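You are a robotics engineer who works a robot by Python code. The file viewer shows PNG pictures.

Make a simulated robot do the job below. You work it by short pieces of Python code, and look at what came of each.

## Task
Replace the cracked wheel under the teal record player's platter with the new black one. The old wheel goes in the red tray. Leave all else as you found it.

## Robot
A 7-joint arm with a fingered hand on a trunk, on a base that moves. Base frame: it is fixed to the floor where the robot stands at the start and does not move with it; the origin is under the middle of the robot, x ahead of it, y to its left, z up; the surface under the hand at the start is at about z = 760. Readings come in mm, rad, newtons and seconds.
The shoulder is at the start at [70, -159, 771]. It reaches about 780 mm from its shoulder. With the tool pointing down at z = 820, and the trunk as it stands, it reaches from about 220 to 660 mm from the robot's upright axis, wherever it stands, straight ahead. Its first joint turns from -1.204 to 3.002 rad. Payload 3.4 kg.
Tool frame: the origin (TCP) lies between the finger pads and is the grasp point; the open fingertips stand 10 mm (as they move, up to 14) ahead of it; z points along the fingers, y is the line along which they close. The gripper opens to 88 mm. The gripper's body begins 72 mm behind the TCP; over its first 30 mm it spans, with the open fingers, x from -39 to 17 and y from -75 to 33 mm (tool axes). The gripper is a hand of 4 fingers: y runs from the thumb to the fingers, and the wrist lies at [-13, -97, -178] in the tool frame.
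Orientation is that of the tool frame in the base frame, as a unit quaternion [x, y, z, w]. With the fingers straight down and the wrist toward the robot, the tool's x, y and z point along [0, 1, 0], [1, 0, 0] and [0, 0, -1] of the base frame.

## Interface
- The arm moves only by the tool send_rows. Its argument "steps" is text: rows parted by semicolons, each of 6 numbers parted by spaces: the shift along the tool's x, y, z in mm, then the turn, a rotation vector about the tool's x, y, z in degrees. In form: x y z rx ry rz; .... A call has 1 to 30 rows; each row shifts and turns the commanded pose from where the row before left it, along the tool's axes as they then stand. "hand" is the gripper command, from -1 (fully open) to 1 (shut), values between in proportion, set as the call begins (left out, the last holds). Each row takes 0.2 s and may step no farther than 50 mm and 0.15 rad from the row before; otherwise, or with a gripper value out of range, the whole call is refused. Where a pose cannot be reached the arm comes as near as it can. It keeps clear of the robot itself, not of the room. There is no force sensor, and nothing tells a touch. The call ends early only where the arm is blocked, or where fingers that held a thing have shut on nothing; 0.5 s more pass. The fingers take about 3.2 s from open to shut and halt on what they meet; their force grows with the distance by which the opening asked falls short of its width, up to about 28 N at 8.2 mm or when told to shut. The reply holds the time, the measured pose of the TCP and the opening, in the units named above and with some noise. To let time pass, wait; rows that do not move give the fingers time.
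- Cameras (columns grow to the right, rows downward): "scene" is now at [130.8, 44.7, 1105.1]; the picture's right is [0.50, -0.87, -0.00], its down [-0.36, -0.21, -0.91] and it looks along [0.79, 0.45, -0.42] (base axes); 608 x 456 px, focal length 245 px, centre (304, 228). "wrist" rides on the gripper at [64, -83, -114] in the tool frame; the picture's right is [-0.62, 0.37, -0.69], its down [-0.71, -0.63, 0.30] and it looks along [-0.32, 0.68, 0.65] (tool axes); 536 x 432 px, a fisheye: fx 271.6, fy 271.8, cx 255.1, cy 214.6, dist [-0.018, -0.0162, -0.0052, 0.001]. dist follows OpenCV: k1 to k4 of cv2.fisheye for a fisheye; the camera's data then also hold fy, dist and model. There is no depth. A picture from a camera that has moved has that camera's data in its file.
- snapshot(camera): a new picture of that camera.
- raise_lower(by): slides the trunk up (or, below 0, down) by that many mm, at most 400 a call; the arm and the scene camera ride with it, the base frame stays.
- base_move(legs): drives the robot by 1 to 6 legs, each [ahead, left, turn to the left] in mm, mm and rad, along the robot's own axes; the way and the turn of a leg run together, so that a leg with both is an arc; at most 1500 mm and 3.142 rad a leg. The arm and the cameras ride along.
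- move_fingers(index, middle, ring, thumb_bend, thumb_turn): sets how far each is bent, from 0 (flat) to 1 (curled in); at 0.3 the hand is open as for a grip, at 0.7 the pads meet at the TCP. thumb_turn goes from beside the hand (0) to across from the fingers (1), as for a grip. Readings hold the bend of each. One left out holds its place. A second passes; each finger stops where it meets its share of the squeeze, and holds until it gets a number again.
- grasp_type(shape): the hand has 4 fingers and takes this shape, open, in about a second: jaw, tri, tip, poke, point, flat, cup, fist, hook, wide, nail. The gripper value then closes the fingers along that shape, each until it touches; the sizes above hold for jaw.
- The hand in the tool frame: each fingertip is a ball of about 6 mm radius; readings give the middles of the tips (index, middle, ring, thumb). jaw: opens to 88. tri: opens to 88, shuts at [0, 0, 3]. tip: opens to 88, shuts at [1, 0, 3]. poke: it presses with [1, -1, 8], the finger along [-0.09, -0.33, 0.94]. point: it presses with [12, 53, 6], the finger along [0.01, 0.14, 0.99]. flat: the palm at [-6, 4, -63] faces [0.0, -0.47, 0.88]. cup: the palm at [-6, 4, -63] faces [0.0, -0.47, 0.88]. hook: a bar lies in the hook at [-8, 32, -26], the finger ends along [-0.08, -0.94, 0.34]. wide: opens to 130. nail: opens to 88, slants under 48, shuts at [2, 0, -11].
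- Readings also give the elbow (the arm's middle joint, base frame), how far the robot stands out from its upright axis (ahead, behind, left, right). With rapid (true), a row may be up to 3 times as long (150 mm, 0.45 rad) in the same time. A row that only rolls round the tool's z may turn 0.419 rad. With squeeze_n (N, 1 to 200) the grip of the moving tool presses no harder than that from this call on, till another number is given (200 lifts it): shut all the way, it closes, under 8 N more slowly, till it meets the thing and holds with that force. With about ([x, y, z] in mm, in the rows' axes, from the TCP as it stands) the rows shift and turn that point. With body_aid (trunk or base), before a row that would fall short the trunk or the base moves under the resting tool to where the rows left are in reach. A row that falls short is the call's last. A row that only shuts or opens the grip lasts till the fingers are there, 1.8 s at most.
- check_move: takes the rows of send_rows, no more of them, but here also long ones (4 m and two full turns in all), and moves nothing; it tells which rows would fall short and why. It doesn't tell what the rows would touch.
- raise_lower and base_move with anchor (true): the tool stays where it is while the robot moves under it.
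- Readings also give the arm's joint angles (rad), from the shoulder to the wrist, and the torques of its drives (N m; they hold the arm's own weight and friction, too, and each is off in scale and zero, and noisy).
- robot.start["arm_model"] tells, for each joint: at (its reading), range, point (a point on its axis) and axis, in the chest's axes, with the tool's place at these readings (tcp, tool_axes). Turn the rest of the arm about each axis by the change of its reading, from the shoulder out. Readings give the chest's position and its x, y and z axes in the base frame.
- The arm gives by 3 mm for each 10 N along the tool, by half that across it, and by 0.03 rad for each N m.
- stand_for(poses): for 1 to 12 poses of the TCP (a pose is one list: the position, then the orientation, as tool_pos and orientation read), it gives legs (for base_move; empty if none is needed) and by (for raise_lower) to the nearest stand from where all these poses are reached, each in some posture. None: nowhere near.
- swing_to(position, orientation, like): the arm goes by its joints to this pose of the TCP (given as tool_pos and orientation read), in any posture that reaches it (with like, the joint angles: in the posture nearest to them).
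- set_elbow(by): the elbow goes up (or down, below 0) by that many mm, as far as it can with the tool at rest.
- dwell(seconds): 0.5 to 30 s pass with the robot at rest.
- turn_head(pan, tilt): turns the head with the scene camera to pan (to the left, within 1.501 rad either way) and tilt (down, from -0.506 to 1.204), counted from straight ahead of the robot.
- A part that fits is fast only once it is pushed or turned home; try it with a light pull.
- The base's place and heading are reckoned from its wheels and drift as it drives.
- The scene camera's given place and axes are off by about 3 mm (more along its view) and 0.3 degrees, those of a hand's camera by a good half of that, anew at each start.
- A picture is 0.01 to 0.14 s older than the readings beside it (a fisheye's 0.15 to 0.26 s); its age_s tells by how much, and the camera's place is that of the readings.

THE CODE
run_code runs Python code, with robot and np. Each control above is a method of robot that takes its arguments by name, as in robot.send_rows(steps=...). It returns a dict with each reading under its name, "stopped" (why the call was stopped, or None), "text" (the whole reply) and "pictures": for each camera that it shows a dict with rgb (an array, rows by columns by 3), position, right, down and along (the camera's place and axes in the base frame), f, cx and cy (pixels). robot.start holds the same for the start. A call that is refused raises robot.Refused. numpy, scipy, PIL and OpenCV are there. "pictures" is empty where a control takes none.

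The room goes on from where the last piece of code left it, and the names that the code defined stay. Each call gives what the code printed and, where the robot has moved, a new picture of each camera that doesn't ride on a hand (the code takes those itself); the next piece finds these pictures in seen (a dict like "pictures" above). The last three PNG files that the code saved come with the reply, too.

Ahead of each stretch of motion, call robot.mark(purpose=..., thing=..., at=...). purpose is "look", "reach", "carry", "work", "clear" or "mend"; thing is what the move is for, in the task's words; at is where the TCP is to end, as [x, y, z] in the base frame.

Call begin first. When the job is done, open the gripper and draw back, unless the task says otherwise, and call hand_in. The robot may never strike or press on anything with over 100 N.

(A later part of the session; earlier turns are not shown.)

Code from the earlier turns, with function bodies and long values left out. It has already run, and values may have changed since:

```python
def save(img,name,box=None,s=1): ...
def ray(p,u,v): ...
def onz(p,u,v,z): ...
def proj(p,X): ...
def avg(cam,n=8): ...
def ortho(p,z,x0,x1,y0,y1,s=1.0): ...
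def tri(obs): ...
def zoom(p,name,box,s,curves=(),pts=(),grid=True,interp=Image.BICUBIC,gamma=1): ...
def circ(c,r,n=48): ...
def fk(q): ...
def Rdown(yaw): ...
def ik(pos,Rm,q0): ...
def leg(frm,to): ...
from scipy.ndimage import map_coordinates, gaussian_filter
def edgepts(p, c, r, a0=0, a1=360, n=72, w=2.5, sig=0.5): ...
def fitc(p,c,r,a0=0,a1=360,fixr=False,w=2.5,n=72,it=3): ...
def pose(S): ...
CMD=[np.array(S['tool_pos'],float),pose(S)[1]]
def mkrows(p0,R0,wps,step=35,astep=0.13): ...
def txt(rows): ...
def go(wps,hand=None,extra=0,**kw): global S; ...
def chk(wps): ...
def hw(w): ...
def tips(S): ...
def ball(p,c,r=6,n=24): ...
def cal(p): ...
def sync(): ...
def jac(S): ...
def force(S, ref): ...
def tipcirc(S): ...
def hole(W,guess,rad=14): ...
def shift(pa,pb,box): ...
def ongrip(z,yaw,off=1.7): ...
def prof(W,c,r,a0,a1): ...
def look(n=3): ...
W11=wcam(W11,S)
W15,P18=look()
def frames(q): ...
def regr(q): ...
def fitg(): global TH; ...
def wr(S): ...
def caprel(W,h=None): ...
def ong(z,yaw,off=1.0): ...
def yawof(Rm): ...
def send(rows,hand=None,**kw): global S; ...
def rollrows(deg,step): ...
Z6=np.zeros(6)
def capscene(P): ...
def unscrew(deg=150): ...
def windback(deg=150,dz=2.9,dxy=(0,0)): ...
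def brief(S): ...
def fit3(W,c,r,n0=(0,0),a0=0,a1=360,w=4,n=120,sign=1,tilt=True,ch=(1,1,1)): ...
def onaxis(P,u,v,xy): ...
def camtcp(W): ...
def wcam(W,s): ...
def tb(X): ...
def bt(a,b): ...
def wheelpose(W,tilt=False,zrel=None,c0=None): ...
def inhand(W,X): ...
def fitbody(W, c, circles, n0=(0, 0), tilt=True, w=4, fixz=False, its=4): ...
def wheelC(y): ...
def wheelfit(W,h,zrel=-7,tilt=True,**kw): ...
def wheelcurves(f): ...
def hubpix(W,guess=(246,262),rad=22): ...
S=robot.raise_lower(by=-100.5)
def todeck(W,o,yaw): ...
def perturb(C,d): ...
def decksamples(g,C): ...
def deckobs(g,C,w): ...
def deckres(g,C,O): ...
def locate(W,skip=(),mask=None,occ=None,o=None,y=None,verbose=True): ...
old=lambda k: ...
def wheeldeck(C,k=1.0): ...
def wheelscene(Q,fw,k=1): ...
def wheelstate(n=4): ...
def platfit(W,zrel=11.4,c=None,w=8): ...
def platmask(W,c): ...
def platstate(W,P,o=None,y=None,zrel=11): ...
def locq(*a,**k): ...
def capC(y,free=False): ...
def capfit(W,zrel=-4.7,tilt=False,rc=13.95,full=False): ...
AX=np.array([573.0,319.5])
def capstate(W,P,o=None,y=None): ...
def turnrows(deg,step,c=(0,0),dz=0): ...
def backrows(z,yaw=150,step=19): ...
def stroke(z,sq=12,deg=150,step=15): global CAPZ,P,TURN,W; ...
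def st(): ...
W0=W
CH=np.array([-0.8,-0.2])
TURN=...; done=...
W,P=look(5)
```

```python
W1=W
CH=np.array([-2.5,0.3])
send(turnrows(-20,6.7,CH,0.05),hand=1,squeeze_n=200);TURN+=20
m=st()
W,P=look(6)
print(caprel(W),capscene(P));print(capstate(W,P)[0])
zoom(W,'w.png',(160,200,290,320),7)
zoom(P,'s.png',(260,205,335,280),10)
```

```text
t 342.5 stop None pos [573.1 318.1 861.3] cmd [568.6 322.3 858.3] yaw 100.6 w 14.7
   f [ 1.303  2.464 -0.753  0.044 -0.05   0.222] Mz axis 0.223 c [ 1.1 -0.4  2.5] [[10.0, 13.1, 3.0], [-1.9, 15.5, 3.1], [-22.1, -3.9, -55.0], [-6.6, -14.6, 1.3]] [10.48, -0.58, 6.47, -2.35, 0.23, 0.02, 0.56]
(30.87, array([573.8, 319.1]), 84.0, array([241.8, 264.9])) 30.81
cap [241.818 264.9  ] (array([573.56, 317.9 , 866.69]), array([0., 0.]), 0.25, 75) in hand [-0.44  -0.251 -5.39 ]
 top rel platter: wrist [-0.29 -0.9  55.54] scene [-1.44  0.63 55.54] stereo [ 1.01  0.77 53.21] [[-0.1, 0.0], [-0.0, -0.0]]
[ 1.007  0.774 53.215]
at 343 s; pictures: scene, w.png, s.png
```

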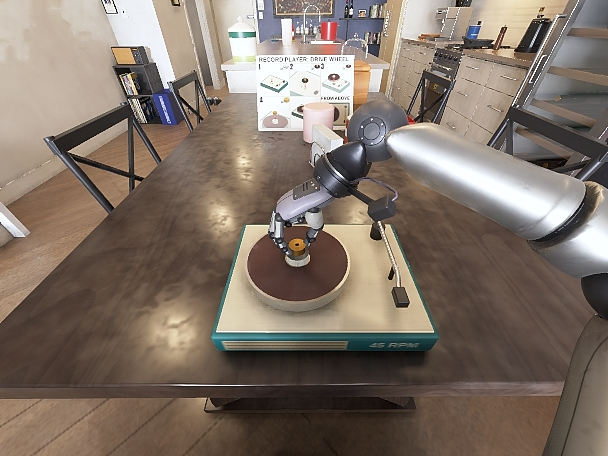

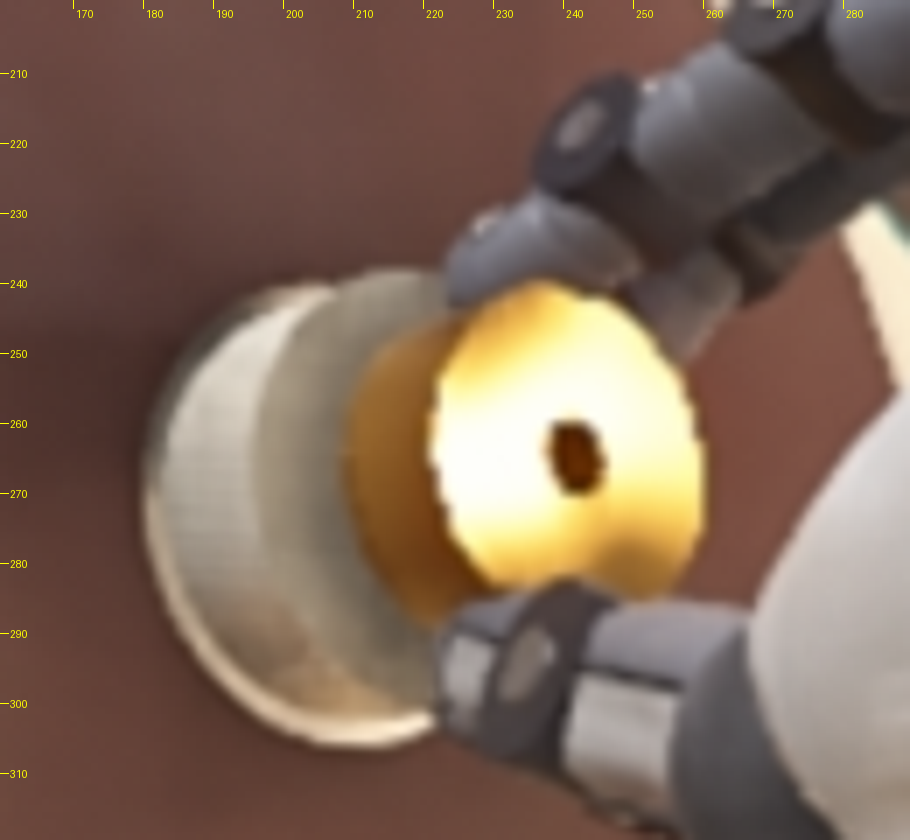

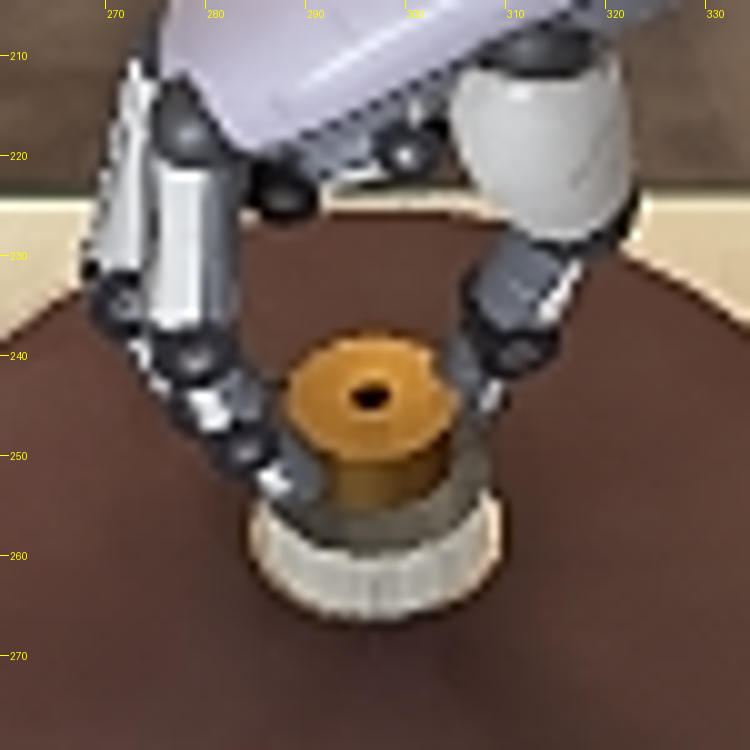

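```python
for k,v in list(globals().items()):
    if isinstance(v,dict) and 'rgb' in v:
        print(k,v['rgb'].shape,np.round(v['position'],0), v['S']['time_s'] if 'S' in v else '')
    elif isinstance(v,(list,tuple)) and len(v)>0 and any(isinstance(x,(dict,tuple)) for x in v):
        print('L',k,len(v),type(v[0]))
import os,glob,time
for f in sorted(glob.glob('*.png'),key=os.path.getmtime): print(f,end=' ')
print(os.getcwd())
```

```text
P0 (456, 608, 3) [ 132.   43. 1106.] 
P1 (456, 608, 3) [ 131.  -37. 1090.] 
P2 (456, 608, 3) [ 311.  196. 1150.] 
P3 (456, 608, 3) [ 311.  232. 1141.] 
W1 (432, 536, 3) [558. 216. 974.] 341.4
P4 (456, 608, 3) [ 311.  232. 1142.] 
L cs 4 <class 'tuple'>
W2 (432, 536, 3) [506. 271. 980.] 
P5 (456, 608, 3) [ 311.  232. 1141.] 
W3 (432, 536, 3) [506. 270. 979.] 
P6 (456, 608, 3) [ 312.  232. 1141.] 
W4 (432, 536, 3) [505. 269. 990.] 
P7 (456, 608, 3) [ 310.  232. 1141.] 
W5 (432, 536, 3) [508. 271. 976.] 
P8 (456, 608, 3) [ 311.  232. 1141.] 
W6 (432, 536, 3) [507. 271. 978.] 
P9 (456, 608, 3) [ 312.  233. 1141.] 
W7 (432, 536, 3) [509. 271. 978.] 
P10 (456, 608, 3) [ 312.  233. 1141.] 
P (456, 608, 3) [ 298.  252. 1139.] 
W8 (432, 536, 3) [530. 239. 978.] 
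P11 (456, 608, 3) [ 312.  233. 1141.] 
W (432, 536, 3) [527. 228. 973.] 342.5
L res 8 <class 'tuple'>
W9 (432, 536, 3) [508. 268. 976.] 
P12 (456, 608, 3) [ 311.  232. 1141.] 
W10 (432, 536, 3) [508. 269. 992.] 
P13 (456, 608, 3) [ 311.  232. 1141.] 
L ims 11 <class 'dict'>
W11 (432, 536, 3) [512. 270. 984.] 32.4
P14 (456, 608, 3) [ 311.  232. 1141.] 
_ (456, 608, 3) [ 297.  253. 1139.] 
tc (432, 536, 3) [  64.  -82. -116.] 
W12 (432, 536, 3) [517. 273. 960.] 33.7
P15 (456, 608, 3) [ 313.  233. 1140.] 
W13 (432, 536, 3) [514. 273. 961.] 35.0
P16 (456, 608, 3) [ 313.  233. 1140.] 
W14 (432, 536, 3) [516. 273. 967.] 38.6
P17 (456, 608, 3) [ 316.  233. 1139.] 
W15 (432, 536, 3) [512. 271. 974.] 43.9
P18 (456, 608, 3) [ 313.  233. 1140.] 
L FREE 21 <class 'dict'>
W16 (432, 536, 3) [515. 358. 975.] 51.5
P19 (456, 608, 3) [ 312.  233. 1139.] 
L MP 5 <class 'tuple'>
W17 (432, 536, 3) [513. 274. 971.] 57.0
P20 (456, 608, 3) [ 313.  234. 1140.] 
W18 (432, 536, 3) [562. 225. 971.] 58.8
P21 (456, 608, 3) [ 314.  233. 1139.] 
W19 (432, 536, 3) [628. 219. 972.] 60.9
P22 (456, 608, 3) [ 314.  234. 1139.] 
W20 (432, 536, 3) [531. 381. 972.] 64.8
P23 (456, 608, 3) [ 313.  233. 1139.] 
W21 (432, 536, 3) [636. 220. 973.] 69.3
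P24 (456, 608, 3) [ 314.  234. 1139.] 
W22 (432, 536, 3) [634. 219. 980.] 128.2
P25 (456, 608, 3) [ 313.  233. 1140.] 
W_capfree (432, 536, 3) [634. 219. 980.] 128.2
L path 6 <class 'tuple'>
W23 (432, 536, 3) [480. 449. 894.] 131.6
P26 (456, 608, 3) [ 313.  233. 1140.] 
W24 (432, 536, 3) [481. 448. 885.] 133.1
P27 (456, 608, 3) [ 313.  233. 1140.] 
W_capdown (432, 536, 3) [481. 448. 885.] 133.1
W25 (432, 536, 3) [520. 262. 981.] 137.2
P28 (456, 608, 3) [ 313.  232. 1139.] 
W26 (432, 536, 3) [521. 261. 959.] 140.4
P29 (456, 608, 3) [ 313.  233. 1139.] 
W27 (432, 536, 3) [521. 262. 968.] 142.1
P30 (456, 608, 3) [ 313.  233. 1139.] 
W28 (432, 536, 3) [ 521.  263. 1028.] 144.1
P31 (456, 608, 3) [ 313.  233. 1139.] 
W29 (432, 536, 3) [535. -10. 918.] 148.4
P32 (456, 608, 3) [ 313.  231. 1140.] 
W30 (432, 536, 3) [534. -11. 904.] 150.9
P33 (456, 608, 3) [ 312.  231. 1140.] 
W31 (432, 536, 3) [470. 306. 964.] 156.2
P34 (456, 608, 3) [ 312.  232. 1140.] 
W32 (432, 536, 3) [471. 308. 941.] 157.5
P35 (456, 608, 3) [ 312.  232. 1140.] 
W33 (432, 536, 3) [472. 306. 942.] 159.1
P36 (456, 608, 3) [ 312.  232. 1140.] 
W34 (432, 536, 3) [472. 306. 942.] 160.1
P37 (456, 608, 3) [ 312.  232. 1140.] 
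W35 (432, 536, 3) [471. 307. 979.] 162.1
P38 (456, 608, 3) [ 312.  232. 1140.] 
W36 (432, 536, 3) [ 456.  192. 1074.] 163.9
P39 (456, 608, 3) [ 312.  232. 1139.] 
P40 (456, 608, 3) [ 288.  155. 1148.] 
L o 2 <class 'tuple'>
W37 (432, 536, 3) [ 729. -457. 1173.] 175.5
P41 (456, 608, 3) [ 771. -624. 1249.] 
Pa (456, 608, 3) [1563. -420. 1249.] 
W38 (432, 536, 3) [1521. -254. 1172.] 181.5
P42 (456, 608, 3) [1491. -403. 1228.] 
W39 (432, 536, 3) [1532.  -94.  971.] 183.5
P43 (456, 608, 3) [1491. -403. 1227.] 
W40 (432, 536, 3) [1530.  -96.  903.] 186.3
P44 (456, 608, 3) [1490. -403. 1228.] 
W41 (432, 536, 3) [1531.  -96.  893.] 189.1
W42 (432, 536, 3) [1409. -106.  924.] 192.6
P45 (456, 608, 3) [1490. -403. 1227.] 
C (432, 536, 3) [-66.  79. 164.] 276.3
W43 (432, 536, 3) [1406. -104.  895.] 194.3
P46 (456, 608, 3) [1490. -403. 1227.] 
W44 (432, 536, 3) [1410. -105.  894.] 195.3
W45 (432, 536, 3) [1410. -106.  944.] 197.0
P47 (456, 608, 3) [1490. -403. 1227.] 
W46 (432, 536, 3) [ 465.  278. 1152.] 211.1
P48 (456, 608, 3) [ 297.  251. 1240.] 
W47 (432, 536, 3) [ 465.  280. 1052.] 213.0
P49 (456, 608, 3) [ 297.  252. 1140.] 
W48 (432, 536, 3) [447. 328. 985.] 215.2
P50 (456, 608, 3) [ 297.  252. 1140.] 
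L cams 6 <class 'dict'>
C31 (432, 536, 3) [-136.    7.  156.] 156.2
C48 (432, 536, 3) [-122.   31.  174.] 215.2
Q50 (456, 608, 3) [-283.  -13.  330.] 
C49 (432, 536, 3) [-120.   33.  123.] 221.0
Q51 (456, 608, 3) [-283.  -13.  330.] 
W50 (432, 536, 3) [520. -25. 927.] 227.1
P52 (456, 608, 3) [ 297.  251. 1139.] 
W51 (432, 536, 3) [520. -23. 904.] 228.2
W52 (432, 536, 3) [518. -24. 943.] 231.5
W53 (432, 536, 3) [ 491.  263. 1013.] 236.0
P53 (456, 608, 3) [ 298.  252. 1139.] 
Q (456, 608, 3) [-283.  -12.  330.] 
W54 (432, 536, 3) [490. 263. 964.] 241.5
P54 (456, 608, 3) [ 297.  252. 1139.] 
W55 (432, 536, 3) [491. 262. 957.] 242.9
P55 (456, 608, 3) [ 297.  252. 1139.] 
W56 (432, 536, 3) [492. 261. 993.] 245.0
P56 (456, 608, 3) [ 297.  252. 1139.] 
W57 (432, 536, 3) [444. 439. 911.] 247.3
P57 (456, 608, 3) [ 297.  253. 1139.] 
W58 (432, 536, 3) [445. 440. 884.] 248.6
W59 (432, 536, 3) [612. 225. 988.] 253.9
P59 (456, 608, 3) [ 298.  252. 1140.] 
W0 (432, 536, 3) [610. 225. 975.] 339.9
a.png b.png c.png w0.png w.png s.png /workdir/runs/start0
at 343 s; pictures: none, as the robot has not moved
```

```python
from PIL import Image
def crop(p,box,s): 
    return np.array(Image.fromarray(p['rgb']).crop(box).resize(((box[2]-box[0])*s,(box[3]-box[1])*s),Image.BICUBIC))
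names=['W3','W9','W11','W15','W16','W17','W18','W0','W1']
ims_=[crop(globals()[n],(160,200,300,330),3) for n in names]
Image.fromarray(np.vstack([np.hstack(ims_[i:i+3]) for i in (0,3,6)])).save('a.png')
```

```text
at 343 s; pictures: a.png
```

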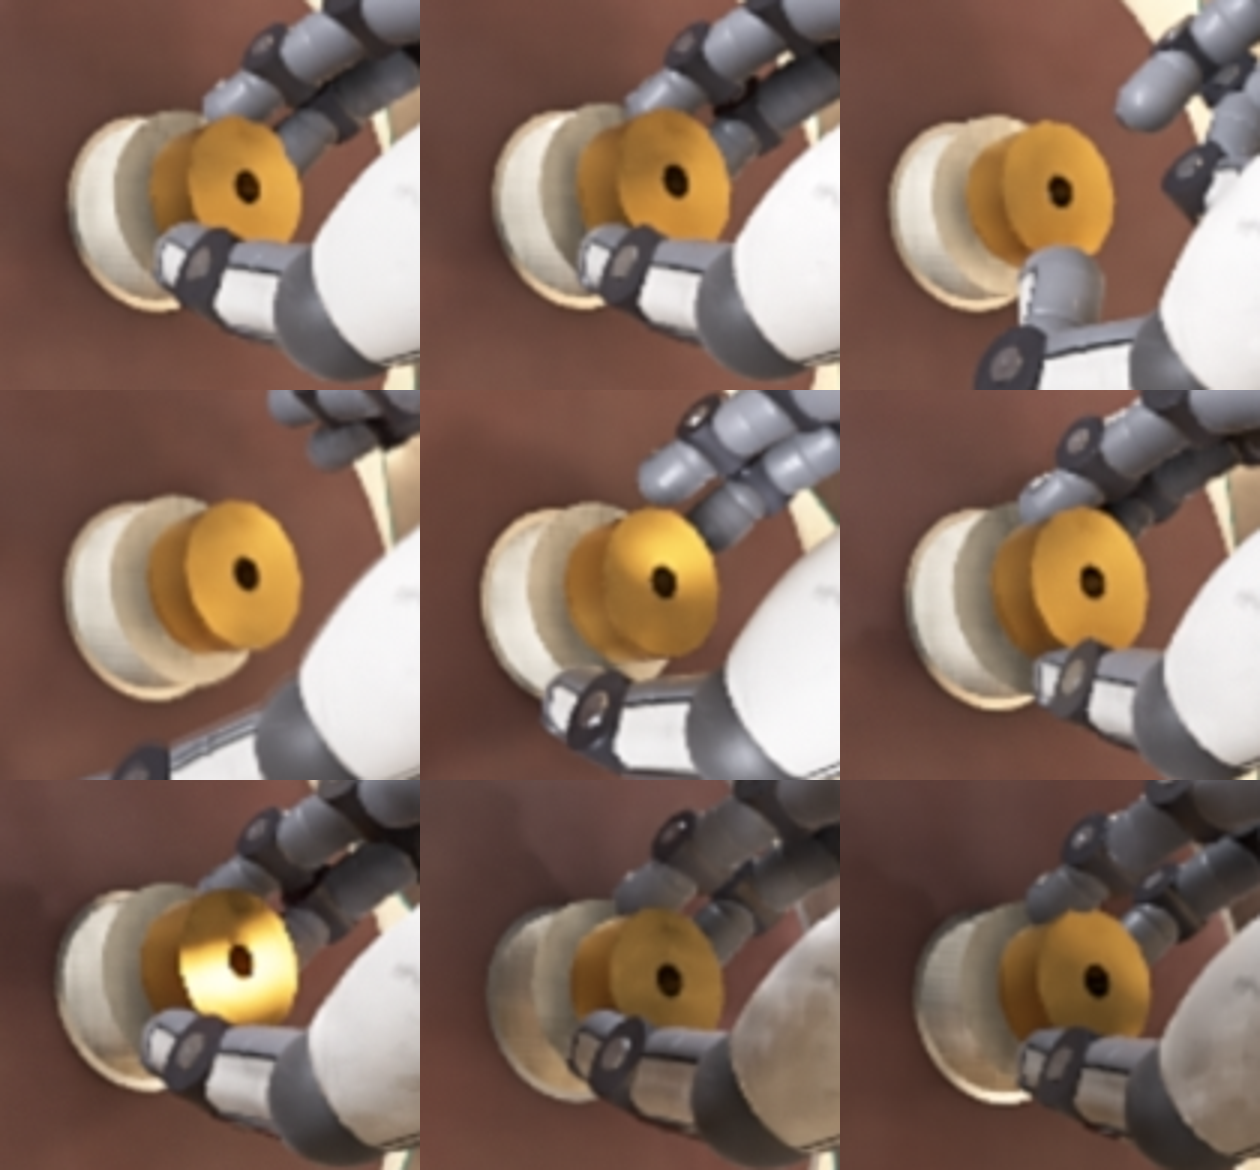

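```python
CAPZ=865.3
for n in ['W11','W13','W14','W15','W16','W17','W18','W19','W20','W21','W0','W1','W']:
    w_=globals()[n]
    try:
        a=caprel(w_);yw=yawof(pose(w_['S'])[1])
        # hub foot as a local reference
        zz=w_['position'][2]-(w_['position'][2]-834.6)*84.0/a[2]
        cxy=w_['position'][:2]+(a[1]-w_['position'][:2])*84.0/a[2]
        c=fitc(w_,(*cxy,zz),23,a0=yw+70,a1=yw+170,w=2.5,n=50,fixr=False)
        d=ray(w_,*a[3]);t=((np.r_[cxy,0]-w_['position'])[:2]@d[:2])/(d[:2]@d[:2]);X=w_['position']+t*d
        u=-d[:2]/np.linalg.norm(d[:2])
        print(n,round(yw),a,'hub foot dist',round((c[0][:2]-cxy)@u+c[1],2))
    except Exception as e: print(n,e)
for n in ['P3','P4','P14','P18','P19','P20','P21','P22','P']:
    try: print(n,capscene(globals()[n]))
    except Exception as e: print(n,e)
```

```text
W11 62 (28.53, array([567.8, 321.9]), 79.9, array([179.7, 245.7])) hub foot dist 22.95
W13 62 (30.39, array([570. , 319.7]), 80.2, array([202.7, 236.3])) hub foot dist 22.29
W14 62 (30.68, array([572.9, 319.3]), 84.8, array([198.9, 238.1])) hub foot dist 24.22
W15 62 (23.85, array([574.3, 317.5]), 84.1, array([185.9, 241. ])) hub foot dist 22.18
W16 12 (20.05, array([573.4, 314.4]), 85.5, array([194.1, 303.4])) hub foot dist 22.49
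W17 62 (35.57, array([575.8, 317.2]), 84.5, array([199.8, 235.2])) hub foot dist 22.21
W18 100 (31.49, array([577.7, 318.3]), 84.6, array([212.1, 210.3])) hub foot dist 21.91
W19 140 (32.35, array([569.6, 319.7]), 84.5, array([247.3, 215.1])) hub foot dist 23.79
W20 -5 (29.85, array([572.1, 318.9]), 83.8, array([211.6, 315.7])) hub foot dist 23.86
W21 145 (32.97, array([574.6, 319.9]), 82.8, array([247.6, 215.7])) hub foot dist 25.39
W0 too many indices for array: array is 1-dimensional, but 2 were indexed
W1 too many indices for array: array is 1-dimensional, but 2 were indexed
W too many indices for array: array is 1-dimensional, but 2 were indexed
P3 32.14
P4 32.15
P14 30.67
P18 30.68
P19 33.31
P20 32.16
P21 29.87
P22 33.0
P 30.79
at 343 s; pictures: none, as the robot has not moved
```

```python
print(AX,CAPZ,proj(W,(*AX,CAPZ)),proj(W11,(*AX,CAPZ)))
```

```text
[573.  319.5] 865.3 [241.234 262.818] [185.676 239.595]
at 343 s; pictures: none, as the robot has not moved
```

```python
AXn=AX.copy()
h=hole(W15,(242,261),6);AXo=onz(W15,*h,865.3)[:2];print(AXo)
for n in ['W11','W14','W15','W16','W17','W18','W19','W20','W21','W0','W1','W']:
    w_=globals()[n];AX=AXn if n in('W0','W1','W') else AXo
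    try:
        a=caprel(w_);yw=yawof(pose(w_['S'])[1])
        f_=fit3(w_,np.r_[AX,834.6],83.8,a0=yw-25,a1=yw+215,w=8,tilt=False)
        cxy=f_[0][:2];zz=f_[0][2]
        d=ray(w_,*a[3]);t=((f_[0]-w_['position'])[:2]@d[:2])/(d[:2]@d[:2]);X=w_['position']+t*d
        u=-d[:2]/np.linalg.norm(d[:2])
        rr=np.linspace(15,30,301);g=gaussian_filter(w_['rgb'].astype(float)@np.array([-1,1.5,0.]),.5);out=[]
        for da in np.radians([-20,-10,0,10,20]):
            uu=np.array([[np.cos(da),-np.sin(da)],[np.sin(da),np.cos(da)]])@u
            pp=proj(w_,np.c_[cxy+rr[:,None]*uu,np.full(301,zz)]);pr=map_coordinates(g,[pp[:,1],pp[:,0]],order=3,prefilter=False)
            out.append(rr[np.gradient(pr).argmin()])
        print(n,round(yw),a[0],a[3],'h2 %.2f'%(X[2]-zz),'foot %.2f'%np.median(out))
    except Exception as e: print(n,e)
for n in ['P3','P4','P14','P18','P19','P20','P21','P22','P']:
    AX=AXn if n=='P' else AXo
    try: print(n,capscene(globals()[n]))
    except Exception as e: print(n,e)
AX=AXn
```

```text
[605.589 314.606]
W11 62 31.06 [232.9 263.5] h2 30.75 foot 20.70
W14 62 29.44 [256.  262.3] h2 29.41 foot 20.10
W15 62 30.54 [241.6 261. ] h2 30.35 foot 20.90
W16 12 31.3 [240.9 263.9] h2 30.72 foot 20.80
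W17 62 31.23 [243.7 263.6] h2 30.92 foot 19.35
W18 100 30.03 [239.2 258.6] h2 30.46 foot 21.05
W19 140 30.56 [239.9 262.4] h2 30.70 foot 21.00
W20 -5 31.28 [242.6 261.6] h2 31.00 foot 20.75
W21 145 31.2 [240.9 262.4] h2 31.27 foot 20.85
W0 150 30.5 [242.5 266.4] h2 30.33 foot 21.00
W1 121 30.61 [245.1 266.9] h2 30.56 foot 20.95
W 101 30.87 [241.8 264.9] h2 30.83 foot 20.95
P3 30.44
P4 30.55
P14 30.74
P18 30.68
P19 30.7
P20 30.94
P21 31.03
P22 31.02
P 30.79
at 343 s; pictures: none, as the robot has not moved
```

```python
p_=pose(S)[0]
robot.mark(purpose='work',thing='brass cap, light pull to check that it holds',at=[float(p_[0]),float(p_[1]),float(p_[2]+2)])
send([np.array([0,0,-1.2,0,0,0.])]*2);st()
W,P=look(5);print(caprel(W),capscene(P))
zoom(W,'w.png',(160,200,290,320),7)
```

```text
t 343.2 stop None pos [577.3 317.2 861.1] cmd [568.6 322.3 860.7] yaw 100.2 w 14.6
   f [ 9.4    3.695 -6.043  0.039 -0.105  0.161] Mz axis 0.187 c [4.3 1.8 1.7] [[10.2, 17.0, 3.3], [-9.9, 9.8, 1.1], [-22.1, -3.9, -55.0], [-2.9, -12.8, 0.8]] [11.53, -2.65, 9.06, -1.47, 2.05, -0.42, 0.81]
(28.07, array([573. , 319.4]), 85.6, array([235. , 255.7])) 31.09
at 343 s; pictures: scene, w.png
```

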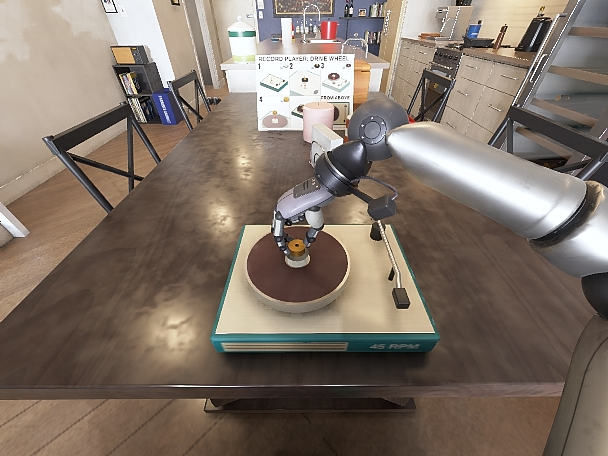

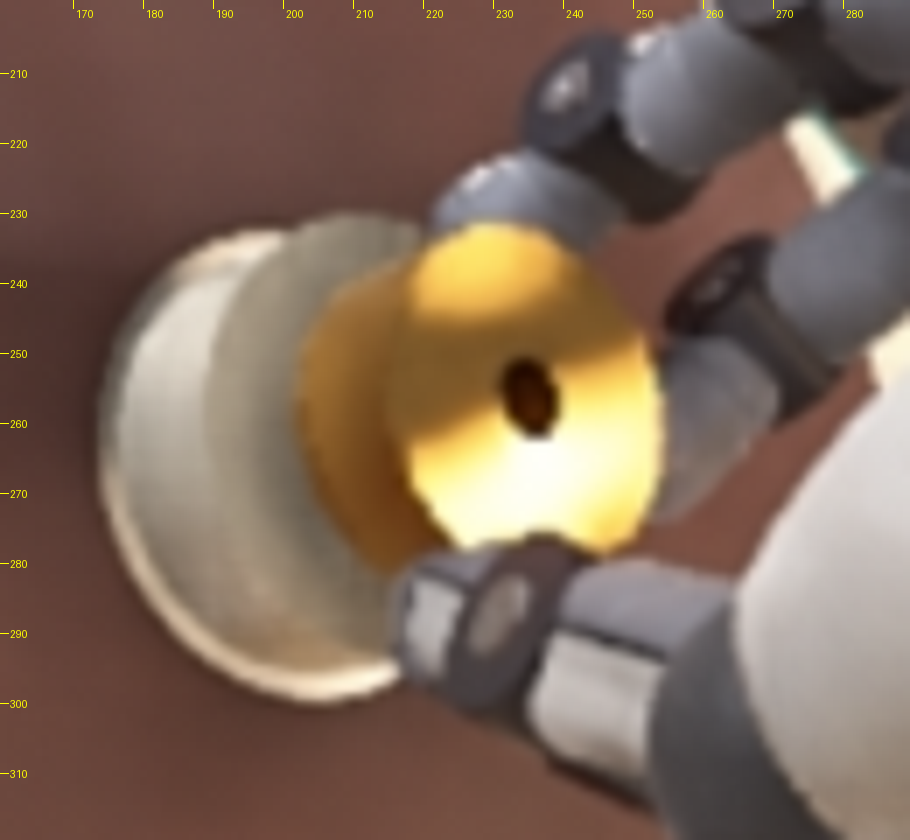

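```python
up=CMD[0]+[0,0,60]
end=np.array([470.,120.,985.])
path=[(up,None,20),(end,Rdown(35),35)]
print(chk(path))
```

```text
12 every row is in reach
fingertips at the last pose, as now bent (base frame): [[482.0, 134.0, 983.0], [488.0, 114.0, 986.0], [483.0, 96.0, 1042.0], [465.0, 106.0, 986.0]]
None
at 343 s; pictures: scene
```

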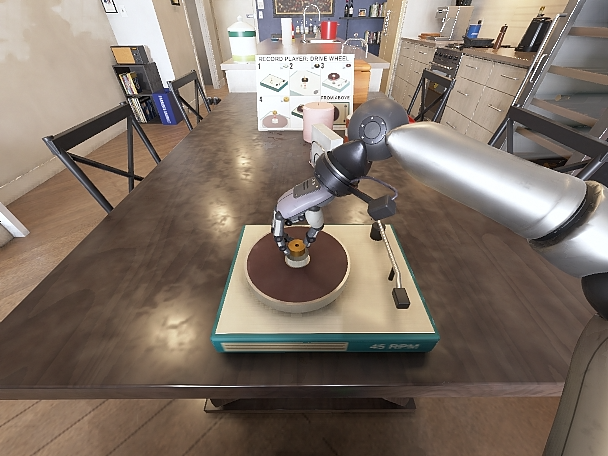

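```python
robot.mark(purpose='clear',thing='brass cap and record player',at=[470.,120.,985.])
send([Z6],hand=hw(44))
print(S['fingertips'],wr(S))
assert S['width']>33
go(path,hand=-1)
W,P=look(6)
CAPZ=865.3
print(capscene(P))
zoom(P,'s.png',(195,195,455,365),4)
Image.fromarray(W['rgb']).resize((1072,864),Image.BICUBIC).save('w.png')
zoom(P,'a.png',(240,40,440,190),5)
```

```text
t 344.7 stop None pos [573.  316.7 863.7] cmd [568.6 322.3 860.7] yaw 100.0 w 44.2
[[7.5, 28.7, 2.5], [-7.2, 27.3, 3.0], [-21.6, -5.6, -47.2], [-0.6, -28.3, 2.2]] [ 0.137  0.118  0.029  0.002  0.004 -0.025]
t 347.7 stop None pos [472.  111.9 986.8] cmd [470. 120. 985.] yaw 35.3 w 81.8
30.9
at 355 s; pictures: scene, s.png, w.png, a.png
```

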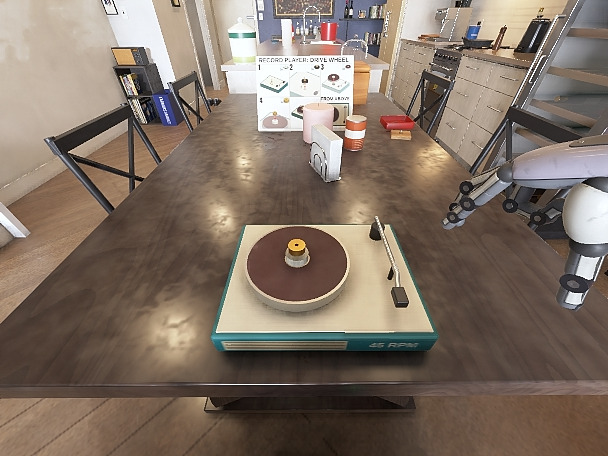

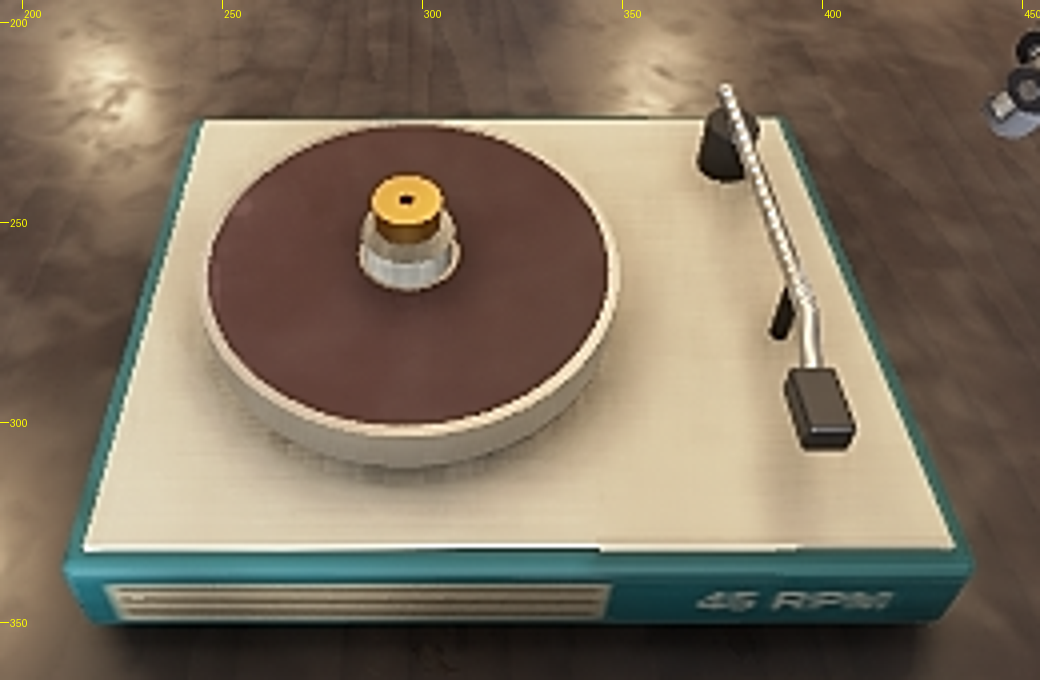

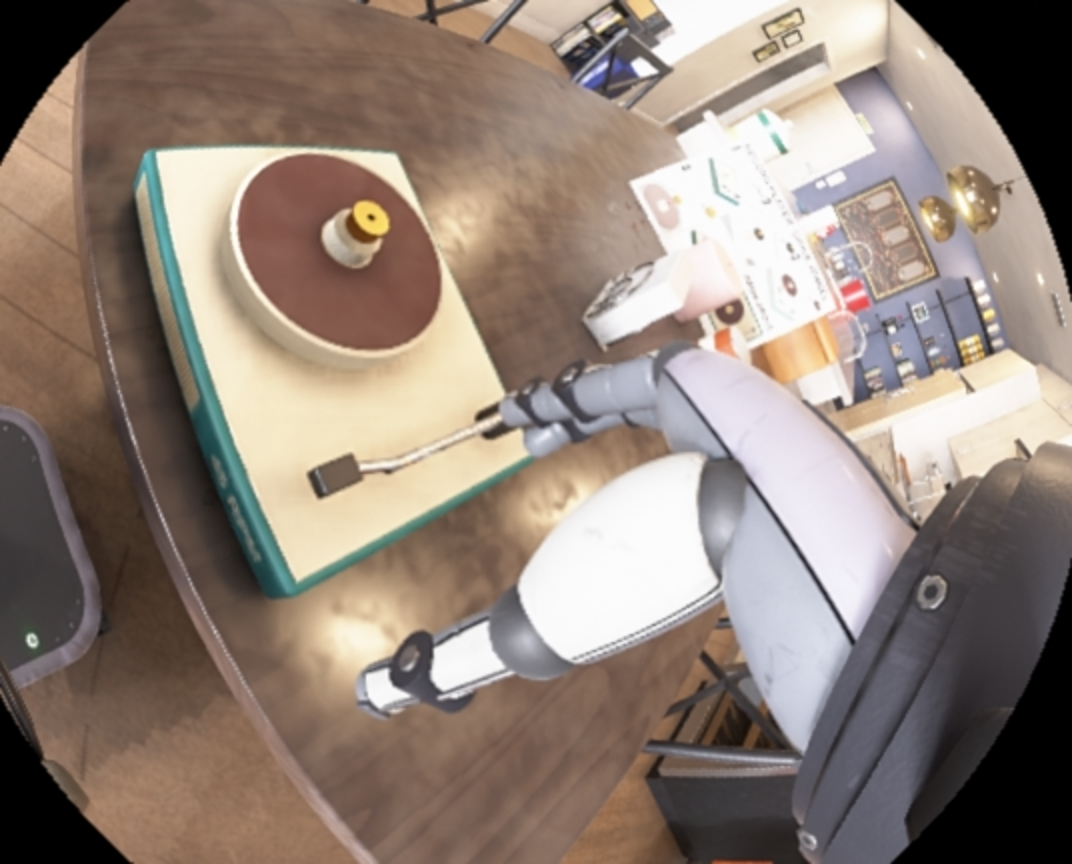

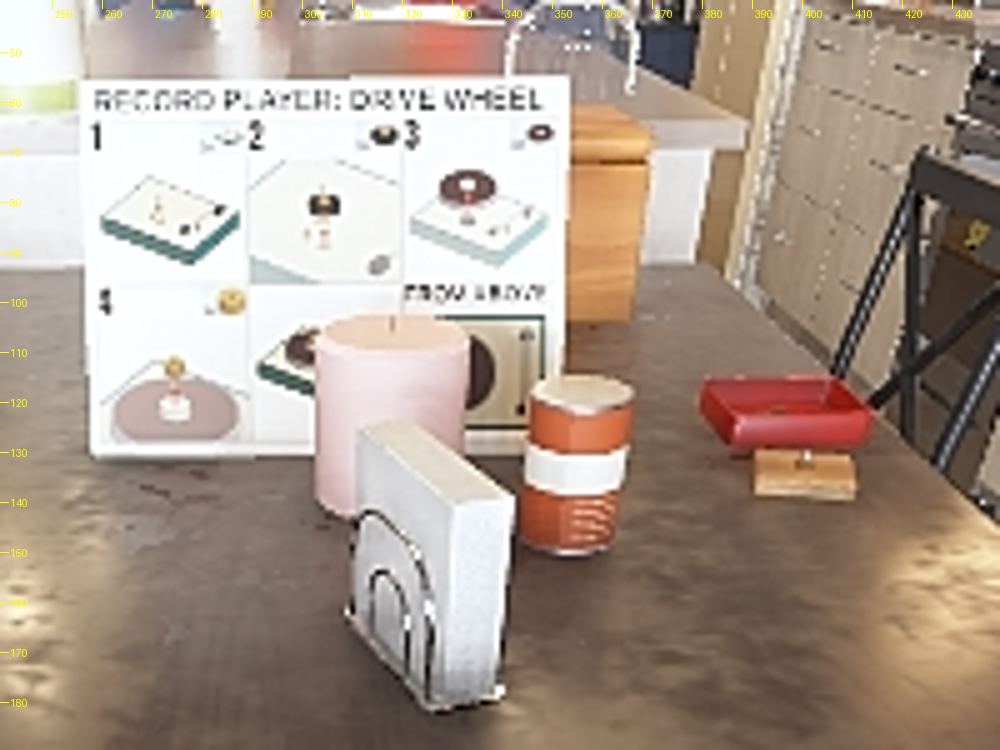

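Request:
hand_in()

```text
Handed in.
```

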